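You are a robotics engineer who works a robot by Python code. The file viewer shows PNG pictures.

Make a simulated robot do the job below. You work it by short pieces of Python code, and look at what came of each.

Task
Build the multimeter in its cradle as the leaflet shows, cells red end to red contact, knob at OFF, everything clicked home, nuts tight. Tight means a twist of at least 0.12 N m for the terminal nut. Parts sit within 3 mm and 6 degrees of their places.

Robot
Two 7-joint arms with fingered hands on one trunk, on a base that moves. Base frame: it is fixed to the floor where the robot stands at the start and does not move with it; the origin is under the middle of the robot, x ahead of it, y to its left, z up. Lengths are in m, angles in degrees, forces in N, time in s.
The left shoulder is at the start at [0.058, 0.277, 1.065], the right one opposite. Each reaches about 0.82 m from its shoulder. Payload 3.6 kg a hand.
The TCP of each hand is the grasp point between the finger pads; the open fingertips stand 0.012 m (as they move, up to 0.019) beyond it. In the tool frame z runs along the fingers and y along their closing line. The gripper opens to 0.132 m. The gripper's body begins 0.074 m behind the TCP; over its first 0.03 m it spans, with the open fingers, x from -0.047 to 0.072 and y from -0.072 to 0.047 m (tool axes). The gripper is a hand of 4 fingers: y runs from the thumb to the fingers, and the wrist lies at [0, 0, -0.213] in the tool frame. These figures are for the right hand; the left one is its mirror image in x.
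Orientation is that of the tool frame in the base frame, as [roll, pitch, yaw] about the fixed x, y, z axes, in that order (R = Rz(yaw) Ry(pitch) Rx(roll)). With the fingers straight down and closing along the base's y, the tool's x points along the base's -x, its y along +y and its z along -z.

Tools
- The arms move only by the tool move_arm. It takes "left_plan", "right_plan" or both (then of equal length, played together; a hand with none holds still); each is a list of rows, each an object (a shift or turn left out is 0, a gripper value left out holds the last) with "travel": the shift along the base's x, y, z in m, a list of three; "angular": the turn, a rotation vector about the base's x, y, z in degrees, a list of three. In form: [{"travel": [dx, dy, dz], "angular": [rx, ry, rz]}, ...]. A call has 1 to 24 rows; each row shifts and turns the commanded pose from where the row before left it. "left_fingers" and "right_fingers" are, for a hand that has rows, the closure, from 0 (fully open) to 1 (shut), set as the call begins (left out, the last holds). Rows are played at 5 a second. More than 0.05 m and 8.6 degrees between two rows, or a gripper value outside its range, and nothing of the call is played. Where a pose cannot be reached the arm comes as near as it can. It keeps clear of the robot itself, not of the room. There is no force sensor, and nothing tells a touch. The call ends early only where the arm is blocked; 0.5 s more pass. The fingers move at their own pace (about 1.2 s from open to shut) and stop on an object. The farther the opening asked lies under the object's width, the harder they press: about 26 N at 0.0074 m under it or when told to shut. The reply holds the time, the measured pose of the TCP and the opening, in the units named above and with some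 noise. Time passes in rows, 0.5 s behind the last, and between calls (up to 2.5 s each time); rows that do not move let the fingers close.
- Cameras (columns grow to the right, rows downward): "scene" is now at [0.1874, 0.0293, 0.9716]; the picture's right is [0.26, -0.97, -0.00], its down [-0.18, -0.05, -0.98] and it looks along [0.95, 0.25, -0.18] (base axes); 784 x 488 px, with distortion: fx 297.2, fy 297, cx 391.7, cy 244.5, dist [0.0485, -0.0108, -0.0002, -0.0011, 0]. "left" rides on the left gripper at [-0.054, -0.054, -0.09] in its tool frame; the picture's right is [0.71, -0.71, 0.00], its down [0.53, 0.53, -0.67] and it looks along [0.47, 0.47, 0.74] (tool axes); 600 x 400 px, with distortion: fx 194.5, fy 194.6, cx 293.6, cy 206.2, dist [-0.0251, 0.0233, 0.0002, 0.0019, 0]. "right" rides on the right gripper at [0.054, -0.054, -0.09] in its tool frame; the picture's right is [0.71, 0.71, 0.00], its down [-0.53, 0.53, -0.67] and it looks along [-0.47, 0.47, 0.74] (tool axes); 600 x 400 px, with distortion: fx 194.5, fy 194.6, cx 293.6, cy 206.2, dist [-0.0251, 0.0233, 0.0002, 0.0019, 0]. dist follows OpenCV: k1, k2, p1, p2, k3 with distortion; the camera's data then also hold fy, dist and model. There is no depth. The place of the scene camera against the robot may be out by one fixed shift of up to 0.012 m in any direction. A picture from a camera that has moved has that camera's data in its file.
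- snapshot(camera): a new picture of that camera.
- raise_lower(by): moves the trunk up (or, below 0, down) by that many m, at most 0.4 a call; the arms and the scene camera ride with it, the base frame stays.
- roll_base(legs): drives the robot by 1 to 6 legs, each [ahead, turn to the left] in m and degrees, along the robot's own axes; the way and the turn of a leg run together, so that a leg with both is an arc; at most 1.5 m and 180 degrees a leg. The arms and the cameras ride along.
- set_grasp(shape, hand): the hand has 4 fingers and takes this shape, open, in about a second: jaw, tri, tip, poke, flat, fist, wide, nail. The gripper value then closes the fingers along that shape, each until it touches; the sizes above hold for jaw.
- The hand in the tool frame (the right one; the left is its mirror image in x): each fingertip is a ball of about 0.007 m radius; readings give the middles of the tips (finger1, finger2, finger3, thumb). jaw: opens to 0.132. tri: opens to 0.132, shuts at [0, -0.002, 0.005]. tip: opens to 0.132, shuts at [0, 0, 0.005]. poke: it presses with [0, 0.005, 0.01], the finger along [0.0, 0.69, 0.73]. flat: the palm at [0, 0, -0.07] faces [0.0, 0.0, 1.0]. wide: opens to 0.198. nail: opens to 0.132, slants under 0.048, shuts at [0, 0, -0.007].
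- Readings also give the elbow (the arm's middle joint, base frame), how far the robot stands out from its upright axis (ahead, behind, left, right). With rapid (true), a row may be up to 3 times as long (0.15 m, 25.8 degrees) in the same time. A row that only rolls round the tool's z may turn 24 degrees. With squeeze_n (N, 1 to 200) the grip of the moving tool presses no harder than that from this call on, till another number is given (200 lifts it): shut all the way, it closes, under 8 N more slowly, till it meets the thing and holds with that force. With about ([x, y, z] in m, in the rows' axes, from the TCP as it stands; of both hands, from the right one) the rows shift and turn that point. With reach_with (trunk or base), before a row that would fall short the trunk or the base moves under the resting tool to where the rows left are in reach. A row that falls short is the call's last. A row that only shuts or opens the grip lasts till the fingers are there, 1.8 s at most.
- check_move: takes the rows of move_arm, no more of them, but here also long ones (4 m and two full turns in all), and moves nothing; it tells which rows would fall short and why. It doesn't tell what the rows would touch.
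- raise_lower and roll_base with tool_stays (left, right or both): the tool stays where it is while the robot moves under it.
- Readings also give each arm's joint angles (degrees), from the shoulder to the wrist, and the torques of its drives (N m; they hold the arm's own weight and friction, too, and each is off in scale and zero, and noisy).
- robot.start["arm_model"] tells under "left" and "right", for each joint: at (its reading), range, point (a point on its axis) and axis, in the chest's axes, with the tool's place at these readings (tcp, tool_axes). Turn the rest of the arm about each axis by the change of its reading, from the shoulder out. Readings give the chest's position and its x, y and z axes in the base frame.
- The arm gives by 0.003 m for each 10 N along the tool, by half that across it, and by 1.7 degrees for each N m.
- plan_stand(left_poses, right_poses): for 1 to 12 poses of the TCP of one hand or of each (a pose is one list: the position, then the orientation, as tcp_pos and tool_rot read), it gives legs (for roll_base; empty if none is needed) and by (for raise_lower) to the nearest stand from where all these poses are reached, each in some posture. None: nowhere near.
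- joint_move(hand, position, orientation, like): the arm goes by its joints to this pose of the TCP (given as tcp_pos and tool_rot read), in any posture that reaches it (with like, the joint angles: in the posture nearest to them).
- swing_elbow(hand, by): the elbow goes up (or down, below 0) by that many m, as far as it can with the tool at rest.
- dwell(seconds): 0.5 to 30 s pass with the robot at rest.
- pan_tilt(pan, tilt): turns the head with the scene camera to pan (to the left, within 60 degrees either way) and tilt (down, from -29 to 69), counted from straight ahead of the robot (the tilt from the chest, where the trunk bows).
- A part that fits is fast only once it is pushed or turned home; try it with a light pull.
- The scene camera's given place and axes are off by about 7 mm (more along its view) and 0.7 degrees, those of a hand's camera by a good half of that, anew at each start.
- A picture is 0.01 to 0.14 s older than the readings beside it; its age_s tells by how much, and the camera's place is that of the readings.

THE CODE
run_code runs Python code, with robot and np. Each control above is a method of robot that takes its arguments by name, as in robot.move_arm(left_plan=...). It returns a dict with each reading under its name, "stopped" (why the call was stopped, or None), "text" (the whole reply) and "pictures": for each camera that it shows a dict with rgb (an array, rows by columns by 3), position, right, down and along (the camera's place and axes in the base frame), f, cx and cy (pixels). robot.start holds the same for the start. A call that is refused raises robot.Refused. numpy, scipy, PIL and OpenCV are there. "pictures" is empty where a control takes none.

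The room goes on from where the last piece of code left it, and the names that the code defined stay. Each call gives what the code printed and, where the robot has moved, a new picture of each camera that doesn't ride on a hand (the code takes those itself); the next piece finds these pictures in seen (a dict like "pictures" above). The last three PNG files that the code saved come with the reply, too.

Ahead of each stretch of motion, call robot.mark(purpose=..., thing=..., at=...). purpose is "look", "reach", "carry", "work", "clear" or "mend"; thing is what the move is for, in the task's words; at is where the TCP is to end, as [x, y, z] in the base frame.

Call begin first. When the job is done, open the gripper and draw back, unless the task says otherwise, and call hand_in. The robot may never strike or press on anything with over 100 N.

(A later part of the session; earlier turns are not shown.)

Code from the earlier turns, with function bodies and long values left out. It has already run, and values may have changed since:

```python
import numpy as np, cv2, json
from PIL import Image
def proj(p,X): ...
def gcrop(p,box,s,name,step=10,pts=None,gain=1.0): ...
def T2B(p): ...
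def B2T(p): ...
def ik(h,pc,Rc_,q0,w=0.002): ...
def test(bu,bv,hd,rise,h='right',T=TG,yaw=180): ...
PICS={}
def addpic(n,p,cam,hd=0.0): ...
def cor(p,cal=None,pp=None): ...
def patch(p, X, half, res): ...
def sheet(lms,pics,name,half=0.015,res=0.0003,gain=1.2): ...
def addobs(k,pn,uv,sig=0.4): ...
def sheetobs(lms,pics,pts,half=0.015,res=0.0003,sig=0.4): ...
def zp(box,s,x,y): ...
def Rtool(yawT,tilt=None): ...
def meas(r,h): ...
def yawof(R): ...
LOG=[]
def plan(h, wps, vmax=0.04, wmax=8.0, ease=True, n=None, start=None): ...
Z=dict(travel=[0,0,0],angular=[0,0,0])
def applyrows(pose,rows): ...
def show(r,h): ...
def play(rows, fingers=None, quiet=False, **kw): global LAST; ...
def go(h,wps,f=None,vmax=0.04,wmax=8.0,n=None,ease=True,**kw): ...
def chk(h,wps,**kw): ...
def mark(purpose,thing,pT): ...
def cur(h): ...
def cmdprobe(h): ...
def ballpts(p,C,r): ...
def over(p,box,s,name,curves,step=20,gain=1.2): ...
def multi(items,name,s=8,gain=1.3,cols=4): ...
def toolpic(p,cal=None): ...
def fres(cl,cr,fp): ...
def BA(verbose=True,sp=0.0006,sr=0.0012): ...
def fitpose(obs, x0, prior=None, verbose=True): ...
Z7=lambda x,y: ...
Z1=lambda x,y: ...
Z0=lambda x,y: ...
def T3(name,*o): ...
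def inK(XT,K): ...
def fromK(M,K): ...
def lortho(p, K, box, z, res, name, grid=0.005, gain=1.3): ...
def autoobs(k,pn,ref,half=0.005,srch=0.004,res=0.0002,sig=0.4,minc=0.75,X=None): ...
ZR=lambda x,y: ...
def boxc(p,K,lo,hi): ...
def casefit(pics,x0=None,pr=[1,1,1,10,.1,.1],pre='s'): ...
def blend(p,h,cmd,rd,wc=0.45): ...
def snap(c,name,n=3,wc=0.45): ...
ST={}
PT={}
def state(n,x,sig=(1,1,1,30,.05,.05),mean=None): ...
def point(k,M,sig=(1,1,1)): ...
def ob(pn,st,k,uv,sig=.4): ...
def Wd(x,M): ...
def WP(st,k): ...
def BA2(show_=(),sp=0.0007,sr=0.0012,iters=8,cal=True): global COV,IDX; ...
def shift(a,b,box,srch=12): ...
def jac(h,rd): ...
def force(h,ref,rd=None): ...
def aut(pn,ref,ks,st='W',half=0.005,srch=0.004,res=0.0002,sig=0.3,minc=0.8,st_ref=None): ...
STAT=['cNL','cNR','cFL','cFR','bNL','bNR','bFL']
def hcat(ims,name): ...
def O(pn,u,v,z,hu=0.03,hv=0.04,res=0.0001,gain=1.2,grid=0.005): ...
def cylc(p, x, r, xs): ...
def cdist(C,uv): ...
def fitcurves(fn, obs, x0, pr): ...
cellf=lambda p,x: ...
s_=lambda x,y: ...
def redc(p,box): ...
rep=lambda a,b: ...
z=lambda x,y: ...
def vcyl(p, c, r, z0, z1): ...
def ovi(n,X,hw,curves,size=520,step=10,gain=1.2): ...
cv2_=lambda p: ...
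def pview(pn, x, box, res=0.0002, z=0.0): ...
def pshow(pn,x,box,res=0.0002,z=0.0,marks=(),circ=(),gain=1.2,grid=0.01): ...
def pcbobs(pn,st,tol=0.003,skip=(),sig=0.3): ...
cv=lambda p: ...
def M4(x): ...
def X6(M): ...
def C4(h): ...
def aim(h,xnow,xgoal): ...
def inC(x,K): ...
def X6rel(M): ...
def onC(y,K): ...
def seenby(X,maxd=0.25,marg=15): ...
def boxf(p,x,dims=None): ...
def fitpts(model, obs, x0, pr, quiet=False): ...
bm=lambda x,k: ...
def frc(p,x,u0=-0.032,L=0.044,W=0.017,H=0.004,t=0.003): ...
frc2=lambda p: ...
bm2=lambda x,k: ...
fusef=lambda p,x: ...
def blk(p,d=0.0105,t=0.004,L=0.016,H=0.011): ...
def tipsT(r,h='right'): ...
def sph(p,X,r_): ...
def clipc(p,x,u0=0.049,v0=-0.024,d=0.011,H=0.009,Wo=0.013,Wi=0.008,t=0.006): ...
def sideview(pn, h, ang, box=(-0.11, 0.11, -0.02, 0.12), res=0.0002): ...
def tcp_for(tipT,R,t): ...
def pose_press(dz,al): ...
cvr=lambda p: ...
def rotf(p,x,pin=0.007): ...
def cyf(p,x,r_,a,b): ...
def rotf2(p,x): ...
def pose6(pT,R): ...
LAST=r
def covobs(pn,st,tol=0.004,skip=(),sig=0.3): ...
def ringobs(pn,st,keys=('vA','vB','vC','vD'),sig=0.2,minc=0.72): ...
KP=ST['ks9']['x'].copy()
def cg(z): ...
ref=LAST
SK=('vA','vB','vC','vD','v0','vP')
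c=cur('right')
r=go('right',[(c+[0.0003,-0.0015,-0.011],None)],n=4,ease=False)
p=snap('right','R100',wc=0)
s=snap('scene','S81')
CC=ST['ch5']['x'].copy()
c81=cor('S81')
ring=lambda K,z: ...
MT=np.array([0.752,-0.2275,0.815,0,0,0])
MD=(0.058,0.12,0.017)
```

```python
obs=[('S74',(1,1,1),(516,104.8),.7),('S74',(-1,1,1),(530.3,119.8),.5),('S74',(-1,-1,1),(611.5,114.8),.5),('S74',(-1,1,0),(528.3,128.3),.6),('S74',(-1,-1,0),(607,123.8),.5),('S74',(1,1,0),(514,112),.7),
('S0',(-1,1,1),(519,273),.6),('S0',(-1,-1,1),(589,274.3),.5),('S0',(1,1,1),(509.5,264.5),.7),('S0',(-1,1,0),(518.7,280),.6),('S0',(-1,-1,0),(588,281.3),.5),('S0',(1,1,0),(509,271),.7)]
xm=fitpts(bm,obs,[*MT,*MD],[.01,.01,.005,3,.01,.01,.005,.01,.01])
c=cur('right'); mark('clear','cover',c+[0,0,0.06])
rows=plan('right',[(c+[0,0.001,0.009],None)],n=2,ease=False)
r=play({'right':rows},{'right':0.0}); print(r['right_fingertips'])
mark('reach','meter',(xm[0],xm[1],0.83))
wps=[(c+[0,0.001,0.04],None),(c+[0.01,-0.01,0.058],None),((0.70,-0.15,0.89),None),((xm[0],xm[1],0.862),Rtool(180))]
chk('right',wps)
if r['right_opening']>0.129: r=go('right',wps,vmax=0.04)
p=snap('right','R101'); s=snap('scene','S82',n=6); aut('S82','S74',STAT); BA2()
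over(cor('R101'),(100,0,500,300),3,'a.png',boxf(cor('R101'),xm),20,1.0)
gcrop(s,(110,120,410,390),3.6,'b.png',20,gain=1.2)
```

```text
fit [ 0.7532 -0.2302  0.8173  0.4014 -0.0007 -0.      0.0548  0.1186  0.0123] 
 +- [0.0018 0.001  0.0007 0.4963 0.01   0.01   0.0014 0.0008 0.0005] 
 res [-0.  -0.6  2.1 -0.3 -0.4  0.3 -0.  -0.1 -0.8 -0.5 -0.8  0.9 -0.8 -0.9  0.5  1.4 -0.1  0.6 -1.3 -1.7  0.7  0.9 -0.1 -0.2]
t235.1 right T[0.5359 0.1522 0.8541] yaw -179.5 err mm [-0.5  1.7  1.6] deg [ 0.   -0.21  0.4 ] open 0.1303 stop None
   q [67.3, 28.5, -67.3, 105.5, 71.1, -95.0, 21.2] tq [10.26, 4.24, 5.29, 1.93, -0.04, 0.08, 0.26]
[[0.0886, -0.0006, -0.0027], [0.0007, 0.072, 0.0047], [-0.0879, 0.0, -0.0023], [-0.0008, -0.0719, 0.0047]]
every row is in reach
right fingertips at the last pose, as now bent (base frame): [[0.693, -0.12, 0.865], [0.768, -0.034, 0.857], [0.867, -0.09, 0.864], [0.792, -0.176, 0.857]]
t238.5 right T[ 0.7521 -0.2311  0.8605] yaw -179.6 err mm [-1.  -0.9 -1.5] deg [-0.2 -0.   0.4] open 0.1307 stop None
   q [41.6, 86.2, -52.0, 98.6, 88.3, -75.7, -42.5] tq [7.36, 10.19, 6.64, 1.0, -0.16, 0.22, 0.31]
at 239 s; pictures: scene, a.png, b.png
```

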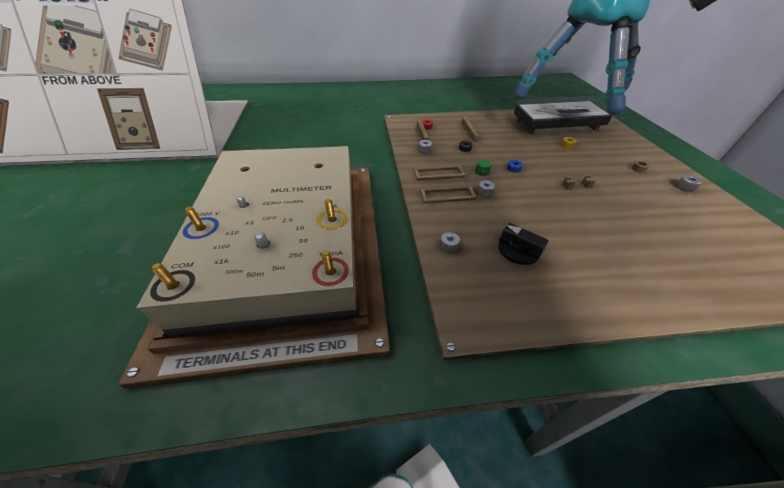

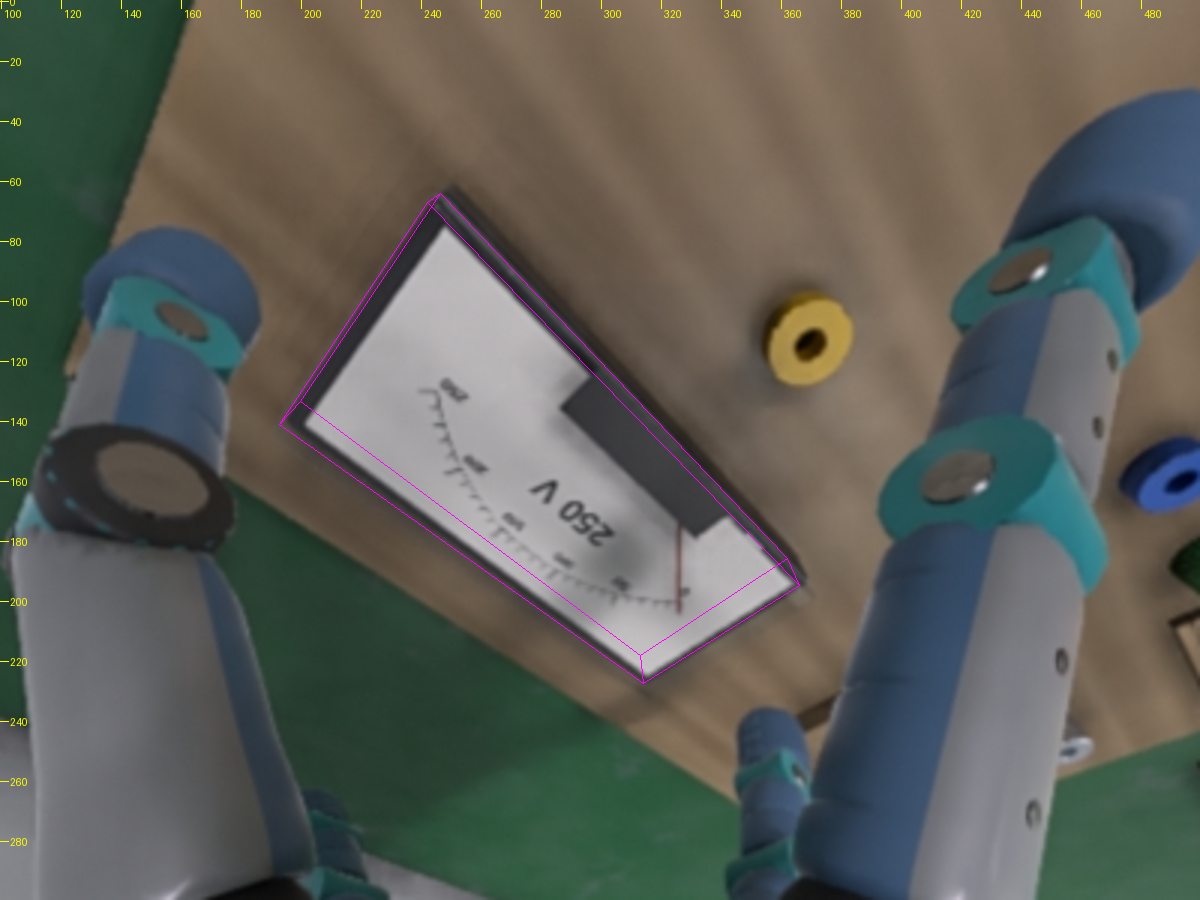

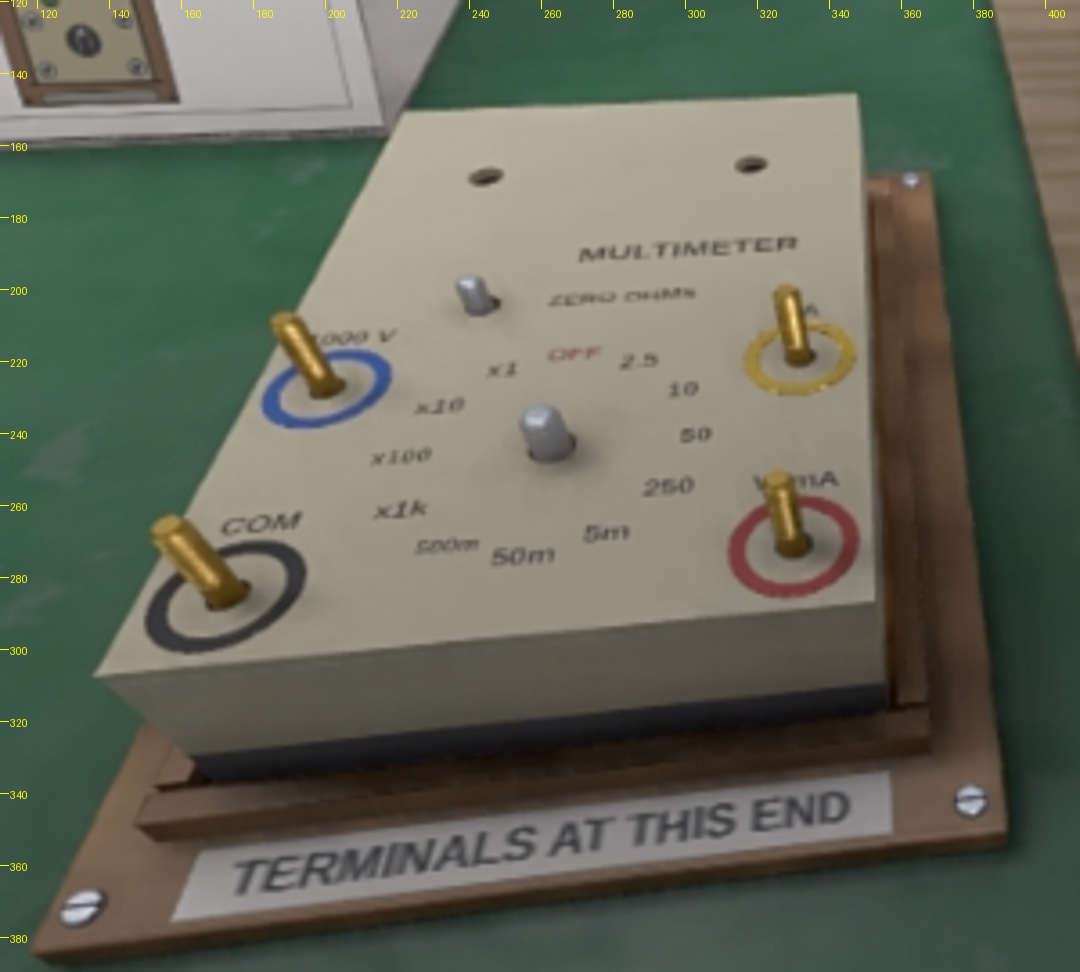

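```python
DL=(0.026,0.056)
MK={'mFL':(1,1),'mFR':(1,-1),'mNL':(-1,1),'mNR':(-1,-1)}
def dialquad(pn,x,keys=MK):
    res=0.0002; img,M=pview(pn,x,(-.036,.036,-.066,.066),res); g=cv2.GaussianBlur(img.astype(np.float32).min(2),(0,0),1.5)
    E={}
    for name,ax,sg in [('F',0,1),('N',0,-1),('L',1,1),('R',1,-1)]:
        G=g if ax==0 else g.T; co=M[:,0,0] if ax==0 else M[0,:,1]; ot=M[0,:,1] if ax==0 else M[:,0,0]
        D=np.gradient(G,axis=0)*sg  # positive when going inwards gets brighter
        w=np.abs(co-sg*DL[ax])<0.0045; pts=[]
        for j in np.where(np.abs(ot)<DL[1-ax]-0.003)[0]:
            d=D[w,j]; i=d.argmax()
            if 0<i<len(d)-1 and d[i]>2.5: pts.append((ot[j],co[w][i]-res*.5*(d[i-1]-d[i+1])/(d[i-1]-2*d[i]+d[i+1])))
        if len(pts)<40: continue
        P=np.array(pts); best=None
        for t in range(200):
            a,b=P[np.random.choice(len(P),2,replace=False)]
            if abs(a[0]-b[0])<0.008: continue
            k=(b[1]-a[1])/(b[0]-a[0]); inl=np.abs(P[:,1]-a[1]-k*(P[:,0]-a[0]))<0.0003
            if abs(k)<.1 and (best is None or inl.sum()>best.sum()): best=inl
        if best is not None and best.sum()>50 and np.ptp(P[best,0])>DL[1-ax]: E[name]=np.polyfit(P[best,0],P[best,1],1)
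    out={}
    for k in keys:
        if k[1] in E and k[2] in E:
            a,b=E[k[1]],E[k[2]]; u=(a[0]*b[1]+a[1])/(1-a[0]*b[0]); out[k]=np.array([u,b[0]*u+b[1],0])
    return out
def dialobs(pn,st,sig=.3,keys=MK):
    x=ST[st]['x']; o=dialquad(pn,x,keys)
    for k,c_ in o.items(): ob(pn,st,k,proj(cor(pn),Wd(x,c_)),sig)
    return {k:((c_-PT[k]['x'])[:2]*1000).round(1).tolist() for k,c_ in o.items()}
for k,(a,b) in MK.items(): point(k,[a*DL[0],b*DL[1],0],(.002,.002,.00001))
state('mt',[0.752,-0.2295,0.8305,0,0,0],(.005,.005,.003,3,.1,.1))
for n in ['R101','S74','S73','S68']: print(n,dialobs(n,'mt',.3 if n[0]=='R' else .4))
q={k:PT[k]['x'] for k in MK}
def symm():
    x=ST['mt']['x']
BA2(['mt','R101']+list(MK))
hcat([pshow(n,ST['mt']['x'],(-.04,.04,-.07,.07),0.0002,marks=[PT[k]['x'] for k in MK]) for n in ['R101','S73']],'a.png')
```

```text
R101 {'mFL': [-1.4, 0.1], 'mFR': [-1.3, -0.0], 'mNL': [0.1, 0.1], 'mNR': [0.5, -0.1]}
S74 {'mFL': [0.1, -0.2], 'mFR': [0.2, -1.7], 'mNL': [0.6, -0.4], 'mNR': [-0.2, -1.5]}
S73 {'mFL': [-1.4, 0.6], 'mFR': [-1.7, 0.4], 'mNL': [-0.2, 0.8], 'mNR': [1.0, -0.1]}
S68 {'mFL': [-2.0, 1.0], 'mFR': [-2.1, 0.2], 'mNL': [-0.3, 0.1], 'mNR': [0.5, 0.4]}
state mt [ 0.7515 -0.2294  0.8304] [ 0.09 -0.01  0.01] +- [1.1 1.  0.5] [0.89 0.09 0.1 ]
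R101 mt {'mFL': [0.0, 0.1], 'mFR': [0.0, -0.0], 'mNL': [-0.0, -0.0], 'mNR': [-0.0, -0.1]}
   pp [ 0.01  0.   -0.  ] [-0.2 -0.1  0.2]
point mFL [ 0.0254  0.0563 -0.    ] +- [1.3 1.1 0. ]
point mFR [ 0.0252 -0.0563  0.    ] +- [1.3 1.1 0. ]
point mNL [-0.0254  0.0562  0.    ] +- [1.3 1.1 0. ]
point mNR [-0.0252 -0.0563  0.    ] +- [1.3 1.1 0. ]
at 239 s; pictures: a.png
```

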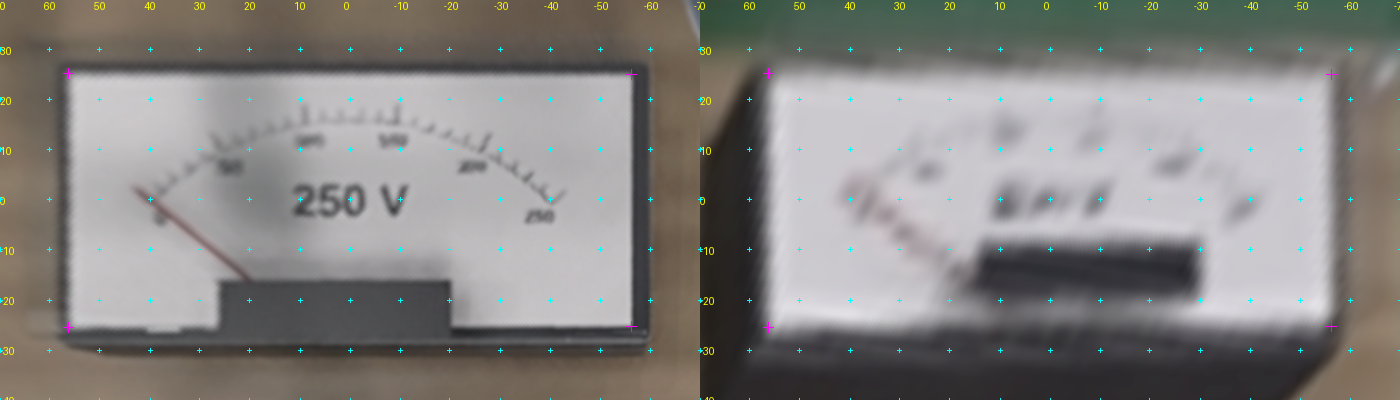

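```python
for k,(a,b) in MK.items(): point(k,[a*0.0253,b*0.0563,0],(.0001,.0001,.00001))
BA2(['mt']); MT=ST['mt']['x'].copy(); ref=LAST
r=go('right',[((MT[0]+0.0002,MT[1]-0.0003,0.8325),Rtool(179.8))],vmax=0.009); force('right',ref); print(r['right_fingertips'])
r=play({'right':[Z]},{'right':0.185}); print(r['right_fingertips'])
mark('carry','meter',(0.5945,0.1527,0.8665))
c=cur('right'); r=go('right',[(c+[0,0,0.03],None)],vmax=0.008); print(r['right_fingertips'])
p=snap('right','R102'); s=snap('scene','S83'); aut('S83','S74',STAT)
state('mh',MT+[0,0,0.03,0,0,0],(.005,.005,.005,3,4,4)); print(dialobs('R102','mh'),dialobs('S83','mh',.4)); BA2(['mh'])
hcat([pshow('R102',ST['mh']['x'],(-.04,.04,-.075,.075),0.0002,marks=[PT[k]['x'] for k in MK])],'a.png')
gcrop(s,(500,30,650,150),7,'b.png',10,gain=1.4)
```

```text
state mt [ 0.7515 -0.2294  0.8304] [ 0.12 -0.    0.01] +- [0.4 0.3 0.4] [0.13 0.09 0.1 ]
t240.0 right T[ 0.7519 -0.2292  0.8324] yaw -179.9 err mm [ 0.2  0.5 -0.1] deg [-0.1 -0.1  0.3] open 0.1307 stop None
   q [39.9, 83.4, -53.3, 96.8, 85.8, -73.3, -41.9] tq [7.47, 10.95, 6.57, 0.68, -0.14, 0.24, 0.27]
   force by hand N [ 0.2 -0.7  0.4] Nm [0.12 0.03 0.03]
[[0.0904, 0.0004, -0.004], [0.0004, 0.0733, 0.0055], [-0.0958, -0.0007, -0.0092], [-0.0008, -0.0719, 0.0047]]
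t241.1 right T[ 0.7517 -0.2294  0.8327] yaw -180.0 err mm [0.  0.3 0.2] deg [-0.2 -0.1  0.2] open 0.1178 stop None
   q [39.9, 83.4, -53.2, 96.9, 85.8, -73.3, -41.9] tq [7.2, 11.0, 6.62, 0.73, -0.05, 0.29, 0.18]
[[0.0891, -0.0004, -0.0029], [-0.0002, 0.064, 0.0075], [-0.0893, 0.0003, -0.0034], [0.0005, -0.0634, 0.0064]]
t242.7 right T[ 0.7511 -0.2296  0.8618] yaw -180.0 err mm [-0.6  0.1 -0.7] deg [-0.2 -0.1  0.2] open 0.117 stop None
   q [41.4, 86.1, -51.5, 99.0, 88.2, -76.2, -41.6] tq [8.27, 10.99, 7.26, 0.6, -0.04, 0.14, 0.23]
[[0.075, -0.0003, 0.0033], [-0.0002, 0.064, 0.0075], [-0.0775, 0.0006, 0.0039], [0.0005, -0.0634, 0.0064]]
{'mFL': [-1.9, 0.7], 'mFR': [-1.5, 0.8], 'mNL': [-2.3, 0.3], 'mNR': [-1.5, 0.7]} {}
state mh [ 0.7498 -0.2287  0.8602] [ 0.39 -0.06 -0.25] +- [0.6 0.5 0.6] [0.16 0.3  0.4 ]
at 243 s; pictures: scene, a.png, b.png
```

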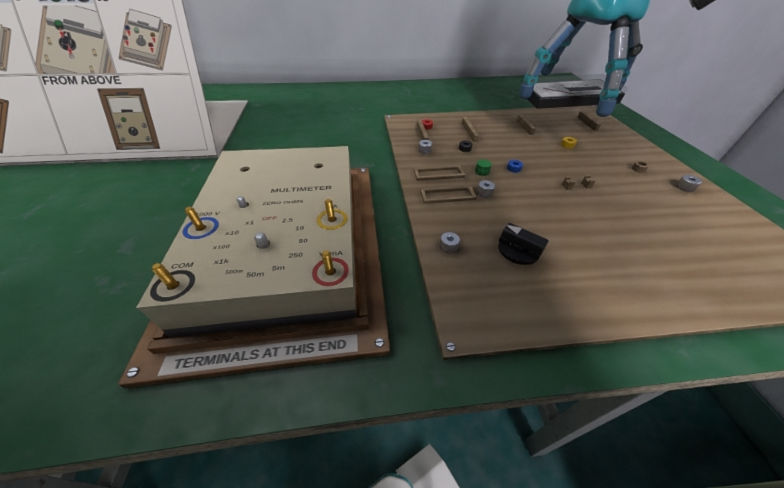

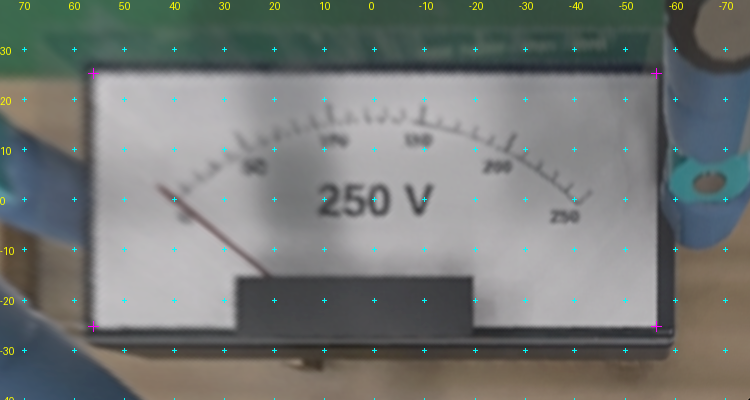

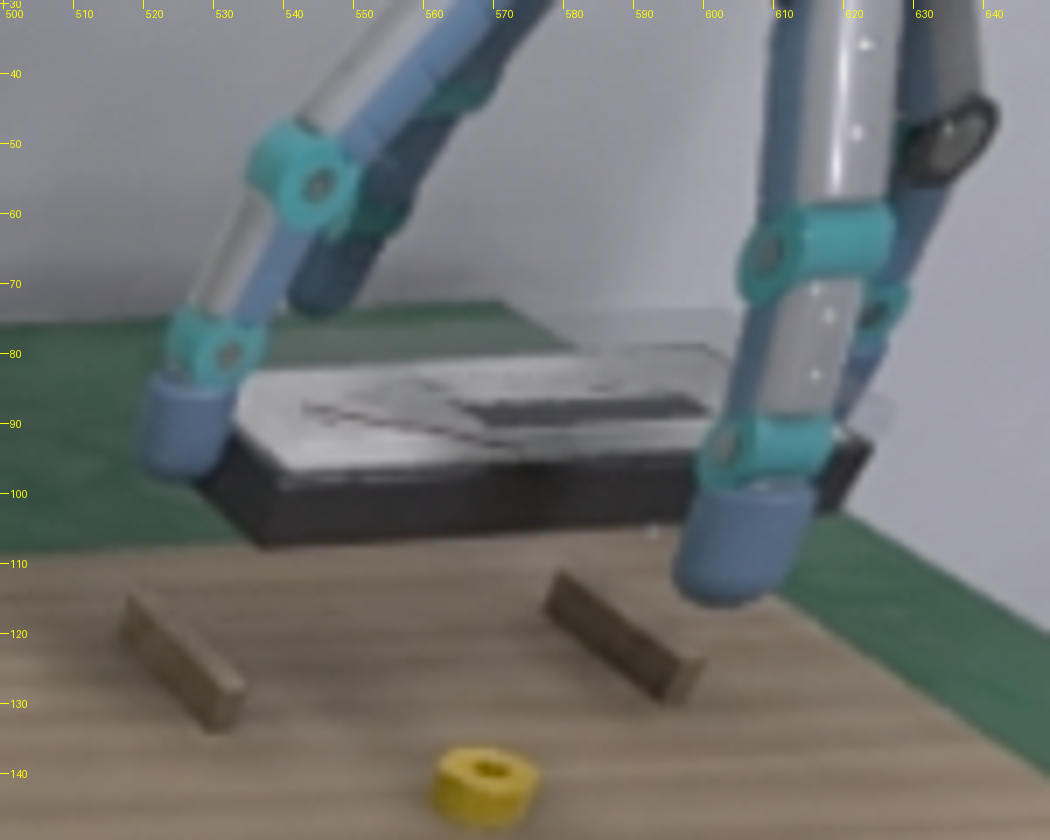

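```python
state('cc',CC,(.003,.003,.001,1,.2,.2)); print(ringobs('S82','cc',minc=.6),covobs('S82','cc',skip=SK),ringobs('S83','cc',minc=.6),covobs('S83','cc',skip=SK))
state('ks11',KP.copy(),(.003,.003,.0005,2,.05,.05)); print(aut('S82','S74',['A','C','D'],'ks11',st_ref='ks9',half=.003,minc=.6))
BA2(['cc','ks11','vM1','vM2']); CC=ST['cc']['x'].copy()
rel=np.linalg.inv(C4('right'))@M4(ST['mh']['x'])
g=onC([0.057,0,0.0124+0.016,0,0,0],CC); pT,R=aim('right',ST['mh']['x'],g); print(g,pT,yawof(R))
wps=[((0.73,-0.17,0.895),None),((0.62,0.09,0.905),R),(pT+[0.001,-0.002,0.016],None),(pT,None)]
r=go('right',wps,vmax=0.035); print(r['right_fingertips'])
p=snap('right','R103'); s=snap('scene','S84'); l=snap('left','L14',n=6); aut('S84','S74',STAT)
x0=X6(C4('right')@rel); state('mh2',x0,(.005,.005,.005,3,4,4)); print(dialobs('R103','mh2'),dialobs('S84','mh2',.4),ringobs('S84','cc',minc=.6),ringobs('R103','cc',minc=.6))
BA2(['mh2','R103']); print(inC(ST['mh2']['x'],CC))
gcrop(s,(130,60,400,260),4.2,'a.png',20,gain=1.3)
pinc=lambda p,x:cyf(p,onC([0,.035,0,0,0,0],x),.003,-.0214,-.0124)+cyf(p,onC([0,-.035,0,0,0,0],x),.003,-.0214,-.0124)+boxf(p,onC([0,0,-.0124,0,0,0],x),(.056,.118,.0124))
hcat([ovi('L14',x0[:3]-[0,0,.01],42,lambda p:pinc(p,ST['mh2']['x']),size=600,gain=1.5),ovi('L14',x0[:3]-[0,0,.01],42,None,size=600,gain=1.5)],'b.png')
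gcrop(p,(140,0,480,280),3.2,'c.png',20,gain=1.2)
```

```text
{'vA': [0.0, -0.4, 0.82], 'vC': [0.0, -0.4, 0.89], 'vD': [0.0, -0.4, 0.87]} {'vM1': [0.4, -0.5, np.float64(7.5)], 'vM2': [-0.1, -0.2, np.float64(7.8)]} {'vA': [0.0, -0.4, 0.83], 'vC': [0.0, -0.4, 0.89], 'vD': [-0.0, -0.4, 0.87]} {'vM1': [0.3, -0.4, np.float64(7.5)], 'vM2': [-0.1, -0.1, np.float64(7.9)]}
{'C': [-0.1, 0.2], 'D': [0.2, 0.9]}
state cc [0.538  0.1517 0.8518] [ 0.6   0.06 -0.1 ] +- [0.3 0.2 0.4] [0.09 0.12 0.1 ]
state ks11 [0.5387 0.1529 0.8106] [ 1.08 -0.02  0.05] +- [0.6 0.5 0.5] [0.31 0.05 0.05]
point vM1 [ 0.0564 -0.0352 -0.    ] +- [0.2 0.1 0. ]
point vM2 [ 0.0567  0.0347 -0.    ] +- [0.2 0.2 0. ]
[ 0.5949  0.1523  0.8803  0.6024  0.0642 -0.1005] [0.5969 0.1513 0.8826] -179.98798599065674
t246.2 right T[0.5972 0.1513 0.8819] yaw -180.0 err mm [ 0.3  0.  -0.7] deg [ 0.08 -0.25 -0.01] open 0.117 stop None
   q [70.1, 32.1, -63.1, 98.2, 75.0, -95.7, 11.4] tq [12.72, 4.76, 6.95, 1.83, -0.12, 0.29, 0.19]
[[0.075, -0.0003, 0.0033], [-0.0005, 0.0631, 0.0066], [-0.0775, 0.0006, 0.0039], [0.0005, -0.0634, 0.0064]]
{'mFL': [1.0, -0.4], 'mFR': [0.3, -0.1], 'mNL': [0.9, -0.4], 'mNR': [0.6, 0.1]} {'mFL': [0.8, -0.9], 'mFR': [0.1, 0.1], 'mNL': [0.3, -0.9], 'mNR': [-0.3, -0.1]} {'vA': [-0.2, -0.1, 0.84], 'vC': [-0.2, -0.0, 0.88], 'vD': [-0.2, -0.1, 0.86]} {}
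state mh2 [0.5963 0.1522 0.88  ] [ 0.4   0.13 -0.31] +- [0.5 0.3 0.4] [0.14 0.18 0.28]
R103 mh2 {'mFL': [0.1, -0.1], 'mFR': [-0.1, 0.1], 'mNL': [-0.2, 0.0], 'mNR': [0.0, -0.0]}
   pp [-0.01 -0.02 -0.01] [ 0.4 -0.1  0. ]
[ 0.0583 -0.0001  0.028  -0.2065  0.0643 -0.2088]
at 246 s; pictures: scene, a.png, b.png, c.png
```

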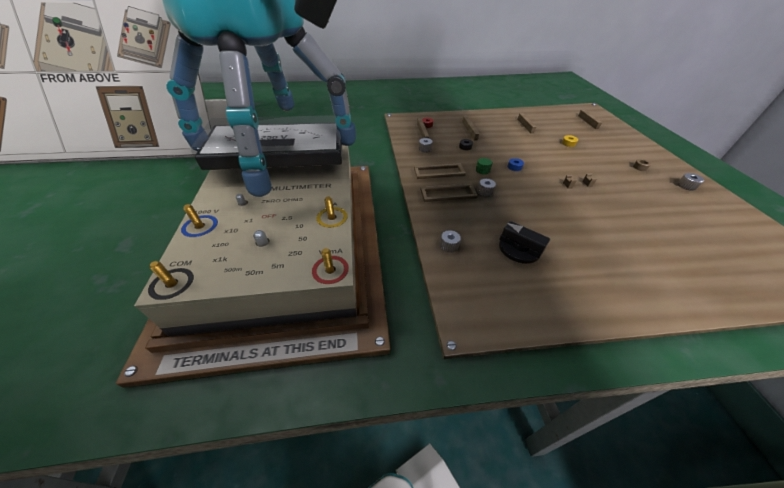

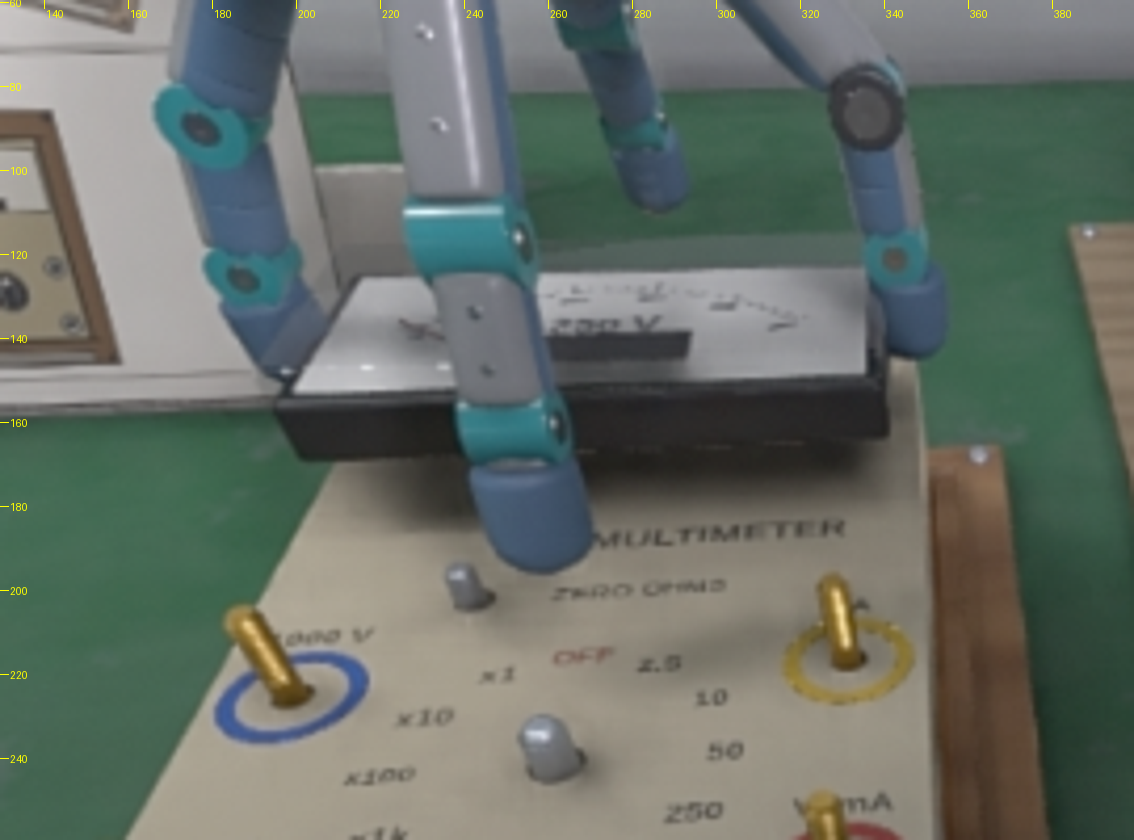

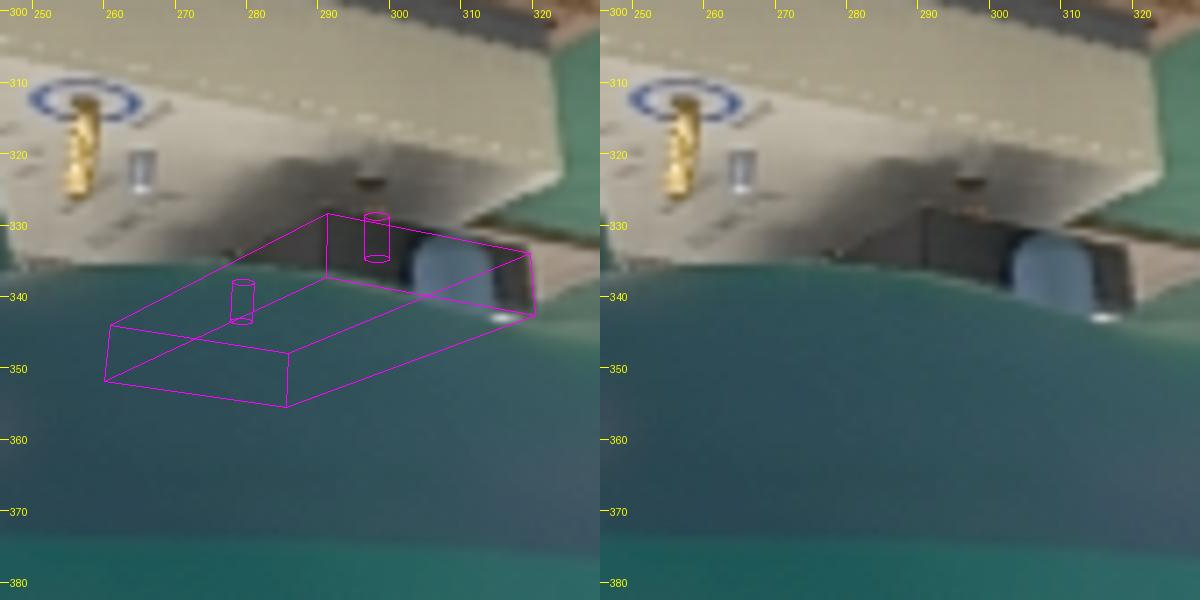

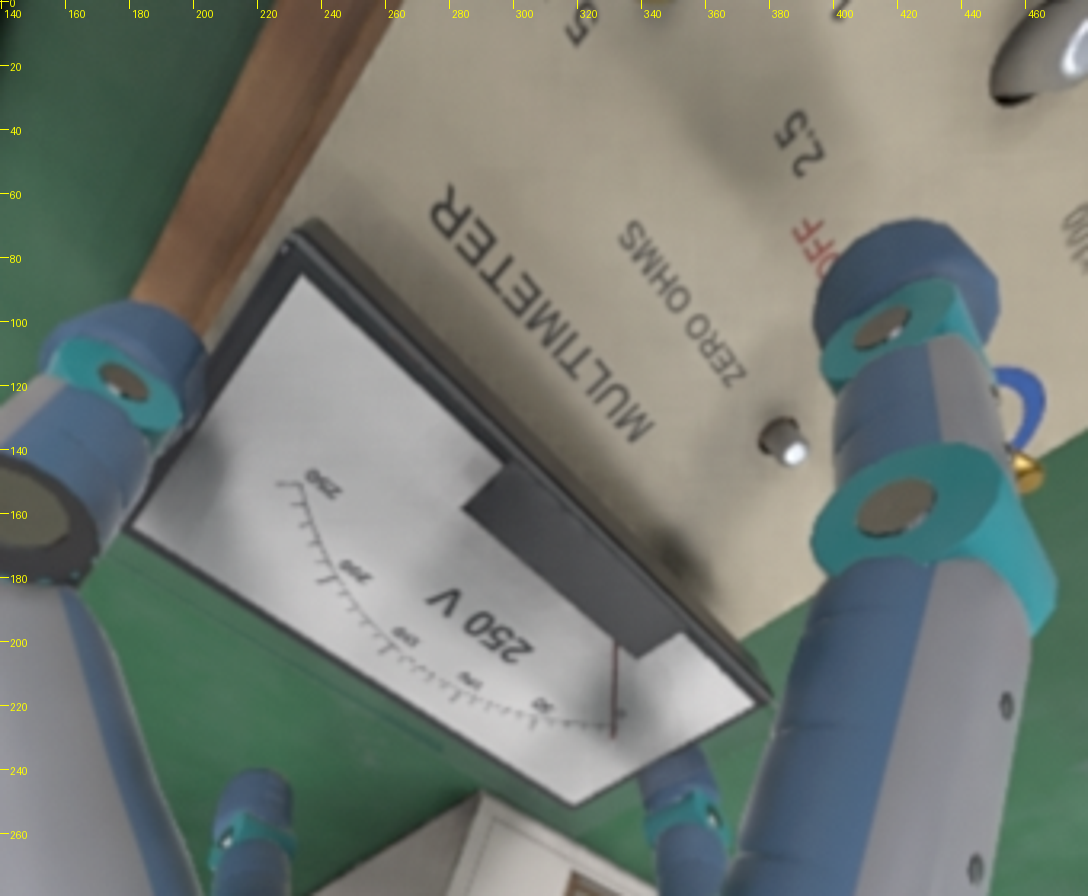

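```python
ref=LAST; c=cur('right'); rel=np.linalg.inv(C4('right'))@M4(ST['mh2']['x'])
r=go('right',[(c+[-0.0014,0,-0.004],0.15),(c+[-0.0015,-0.0001,-0.0115],None)],vmax=0.003); force('right',ref); print(r['right_fingertips'])
p=snap('right','R104'); s=snap('scene','S85'); l=snap('left','L15',n=6); aut('S85','S74',STAT)
x0=X6(C4('right')@rel); state('mh3',x0,(.005,.005,.005,3,4,4)); print(dialobs('R104','mh3'),dialobs('S85','mh3',.4),ringobs('S85','cc',minc=.6))
BA2(['mh3','R104']); print(inC(ST['mh3']['x'],CC))
gcrop(s,(130,60,400,260),4.2,'a.png',20,gain=1.3)
hcat([ovi('L15',x0[:3]-[0,0,.01],42,lambda p:pinc(p,ST['mh3']['x']),size=600,gain=1.5),ovi('L15',x0[:3]-[0,0,.01],42,None,size=600,gain=1.5)],'b.png')
```

```text
t247.5 right T[0.5965 0.1529 0.8736] yaw -179.7 err mm [1.1 1.8 2.5] deg [ 0.18 -0.45  0.14] open 0.117 stop None
   q [69.4, 31.7, -63.7, 98.0, 74.0, -95.0, 11.0] tq [10.0, 3.6, 4.78, 1.64, -0.04, 0.34, 0.21]
   force by hand N [-1.   0.5 -7. ] Nm [-0.05 -0.1  -0.02]
[[0.075, -0.0003, 0.0033], [-0.0005, 0.0631, 0.0066], [-0.0775, 0.0006, 0.0039], [0.0005, -0.0634, 0.0064]]
{'mFL': [1.9, 3.7], 'mFR': [1.9, 0.7], 'mNL': [0.3, 3.8], 'mNR': [0.7, 0.6]} {} {'vA': [-0.3, -0.2, 0.83], 'vC': [-0.5, -0.4, 0.88], 'vD': [-0.6, -0.3, 0.86]}
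state mh3 [0.5945 0.1528 0.8709] [ 0.66  0.2  -0.15] +- [0.6 0.5 0.6] [0.16 0.29 0.39]
R104 mh3 {'mFL': [0.2, -0.0], 'mFR': [-0.0, 0.0], 'mNL': [-0.1, 0.1], 'mNR': [-0.0, -0.0]}
   pp [-0.  0. -0.] [ 0. -0. -0.]
[ 0.0566  0.0005  0.0189  0.0619  0.1342 -0.0537]
at 248 s; pictures: scene, a.png, b.png
```

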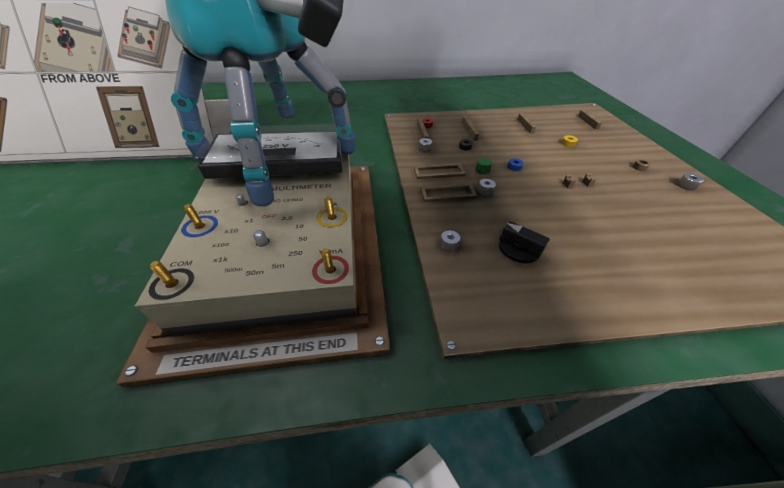

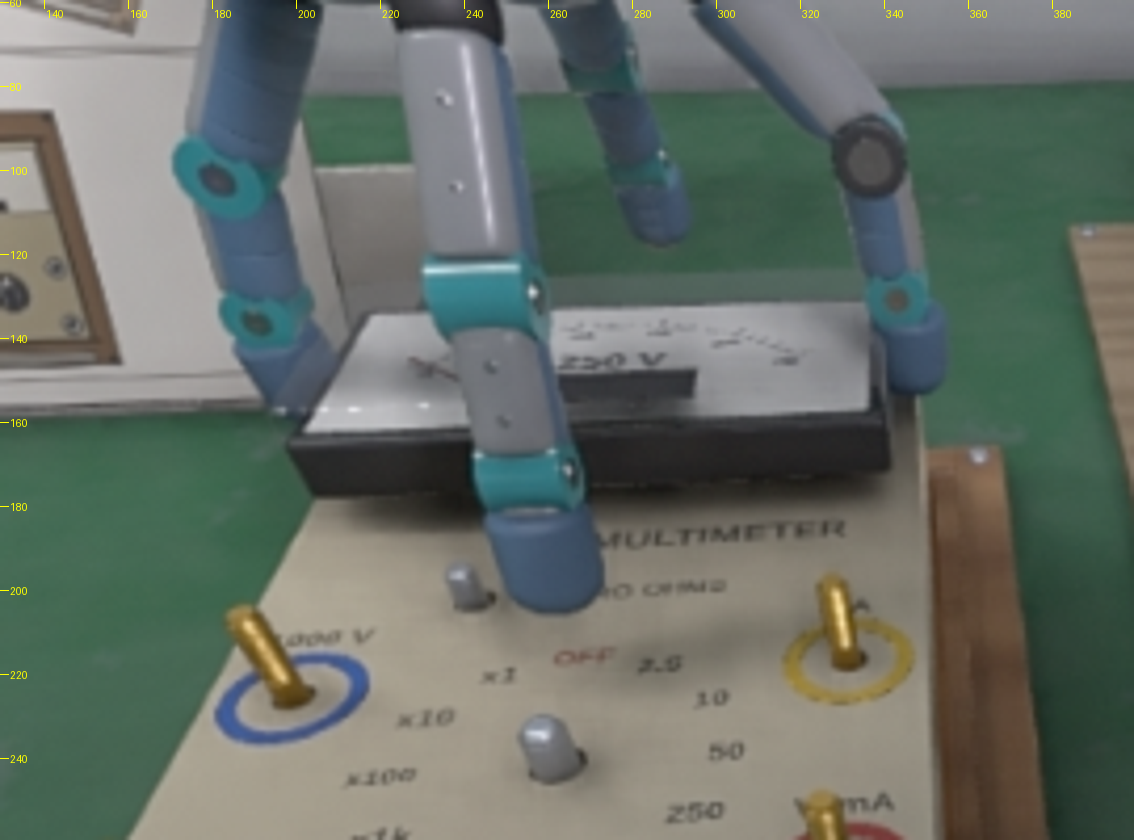

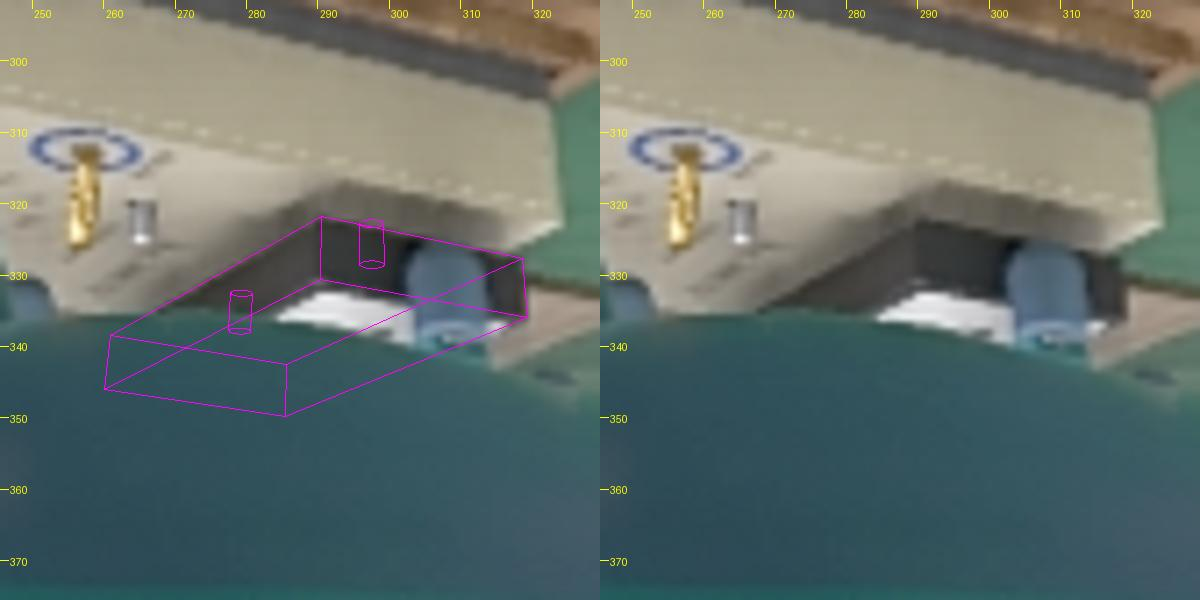

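```python
print(cur('right'))
```

```text
[0.5954 0.1512 0.8711]
at 248 s; pictures: none, as the robot has not moved
```

```python
snap('right','R105'); snap('scene','S86'); snap('left','L16')
Image.fromarray(cor('R105')['rgb']).resize((1200,800),Image.BICUBIC).save('a.png')
a=ovi('S86',[0.595,0.151,0.865],(70,50),None,size=700)
a.save('b.png')
a=ovi('L16',[0.595,0.151,0.865],(60,40),None,size=700)
a.save('c.png')
print(len(LOG)); 
for c,r in LOG[-6:]:
    print({h:B2T(c[h][0]).round(4) for h in c}, B2T(r['right_tcp_pos']).round(4), r.get('right_opening'), [k for k in r.keys()][:0])
print(LAST.keys())
```

```text
126
{'right': array([ 0.7532, -0.2302,  0.862 ])} [ 0.7521 -0.2311  0.8605] 0.1307 []
{'right': array([ 0.7517, -0.2297,  0.8325])} [ 0.7519 -0.2292  0.8324] 0.1307 []
{'right': array([ 0.7517, -0.2297,  0.8325])} [ 0.7517 -0.2294  0.8327] 0.1178 []
{'right': array([ 0.7517, -0.2297,  0.8625])} [ 0.7511 -0.2296  0.8618] 0.117 []
{'right': array([0.5969, 0.1513, 0.8826])} [0.5972 0.1513 0.8819] 0.117 []
{'right': array([0.5954, 0.1512, 0.8711])} [0.5965 0.1529 0.8736] 0.117 []
dict_keys(['stopped', 'text', 't', 'left_tcp_pos', 'left_tool_rot', 'left_opening', 'left_shape', 'left_fingertips', 'left_joint angles', 'left_joint torques', 'left_elbow', 'right_tcp_pos', 'right_tool_rot', 'right_opening', 'right_shape', 'right_fingertips', 'right_joint angles', 'right_joint torques', 'right_elbow', "right joints allow a turn about the tool's z of", 'trunk travel left (down, up)', 'robot x, y, heading', 'stands out', 'chest position', 'chest axes', 'head pan, tilt', 'pictures'])
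at 248 s; pictures: a.png, b.png, c.png
```

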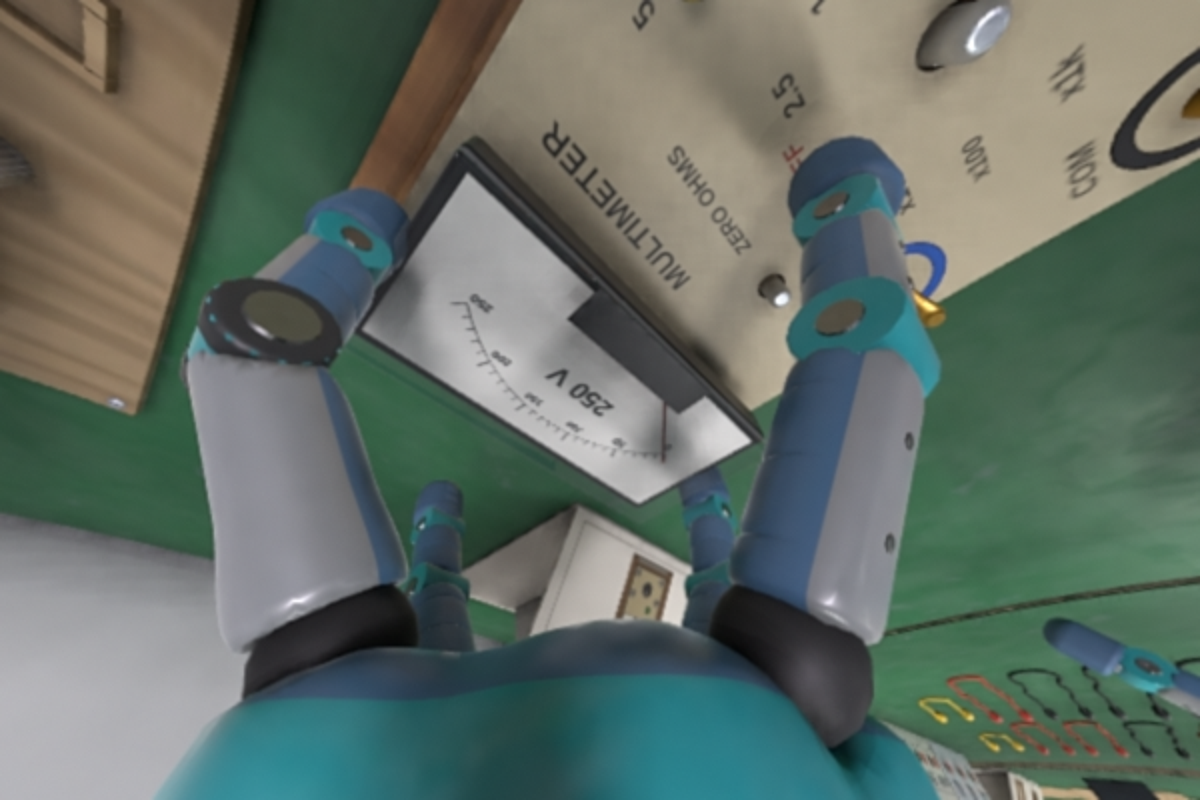

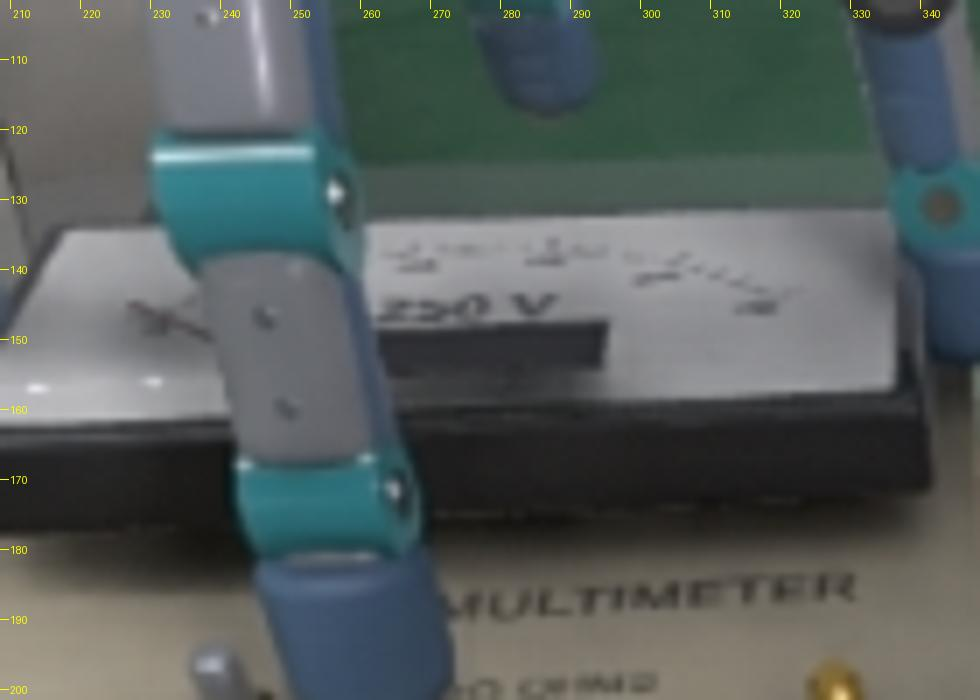

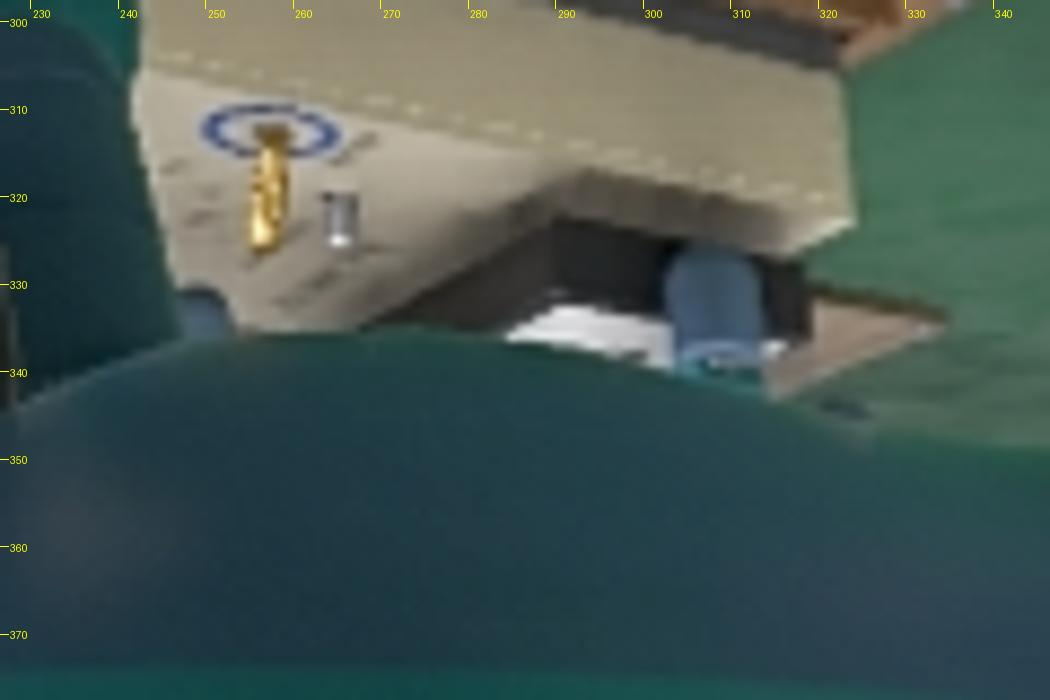

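```python
print(tipsT(LAST))
ref=LOG[-2][1]
mark('work','meter',[0.5952,0.1500,0.862])
r=go('right',[([0.5950,0.1498,0.862],None)],n=5)
force('right',ref); print(tipsT(r))
snap('right','R106'); snap('scene','S87'); snap('left','L17')
Image.fromarray(cor('R106')['rgb']).resize((1200,800),Image.BICUBIC).save('a.png')
ovi('S87',[0.595,0.151,0.865],(90,60),None,size=600).save('b.png')
ovi('L17',[0.595,0.151,0.865],(60,40),None,size=600).save('c.png')
```

```text
[[0.5215 0.1522 0.8699]
 [0.5967 0.2161 0.8673]
 [0.674  0.1539 0.8701]
 [0.5963 0.0896 0.8669]]
t248.9 right T[0.5959 0.1525 0.867 ] yaw -179.6 err mm [0.9 2.7 5. ] deg [ 0.38 -0.45  0.24] open 0.1168 stop None
   q [68.7, 31.7, -64.1, 97.9, 73.3, -94.2, 10.8] tq [7.78, 4.23, 3.32, 1.35, 0.04, 0.07, 0.16]
   force by hand N [ -0.9  -1.1 -11.2] Nm [ 0.01 -0.07  0.03]
[[0.5209 0.1517 0.8633]
 [0.5951 0.2165 0.862 ]
 [0.6734 0.1537 0.8635]
 [0.5962 0.0904 0.8604]]
at 249 s; pictures: scene, a.png, b.png, c.png
```

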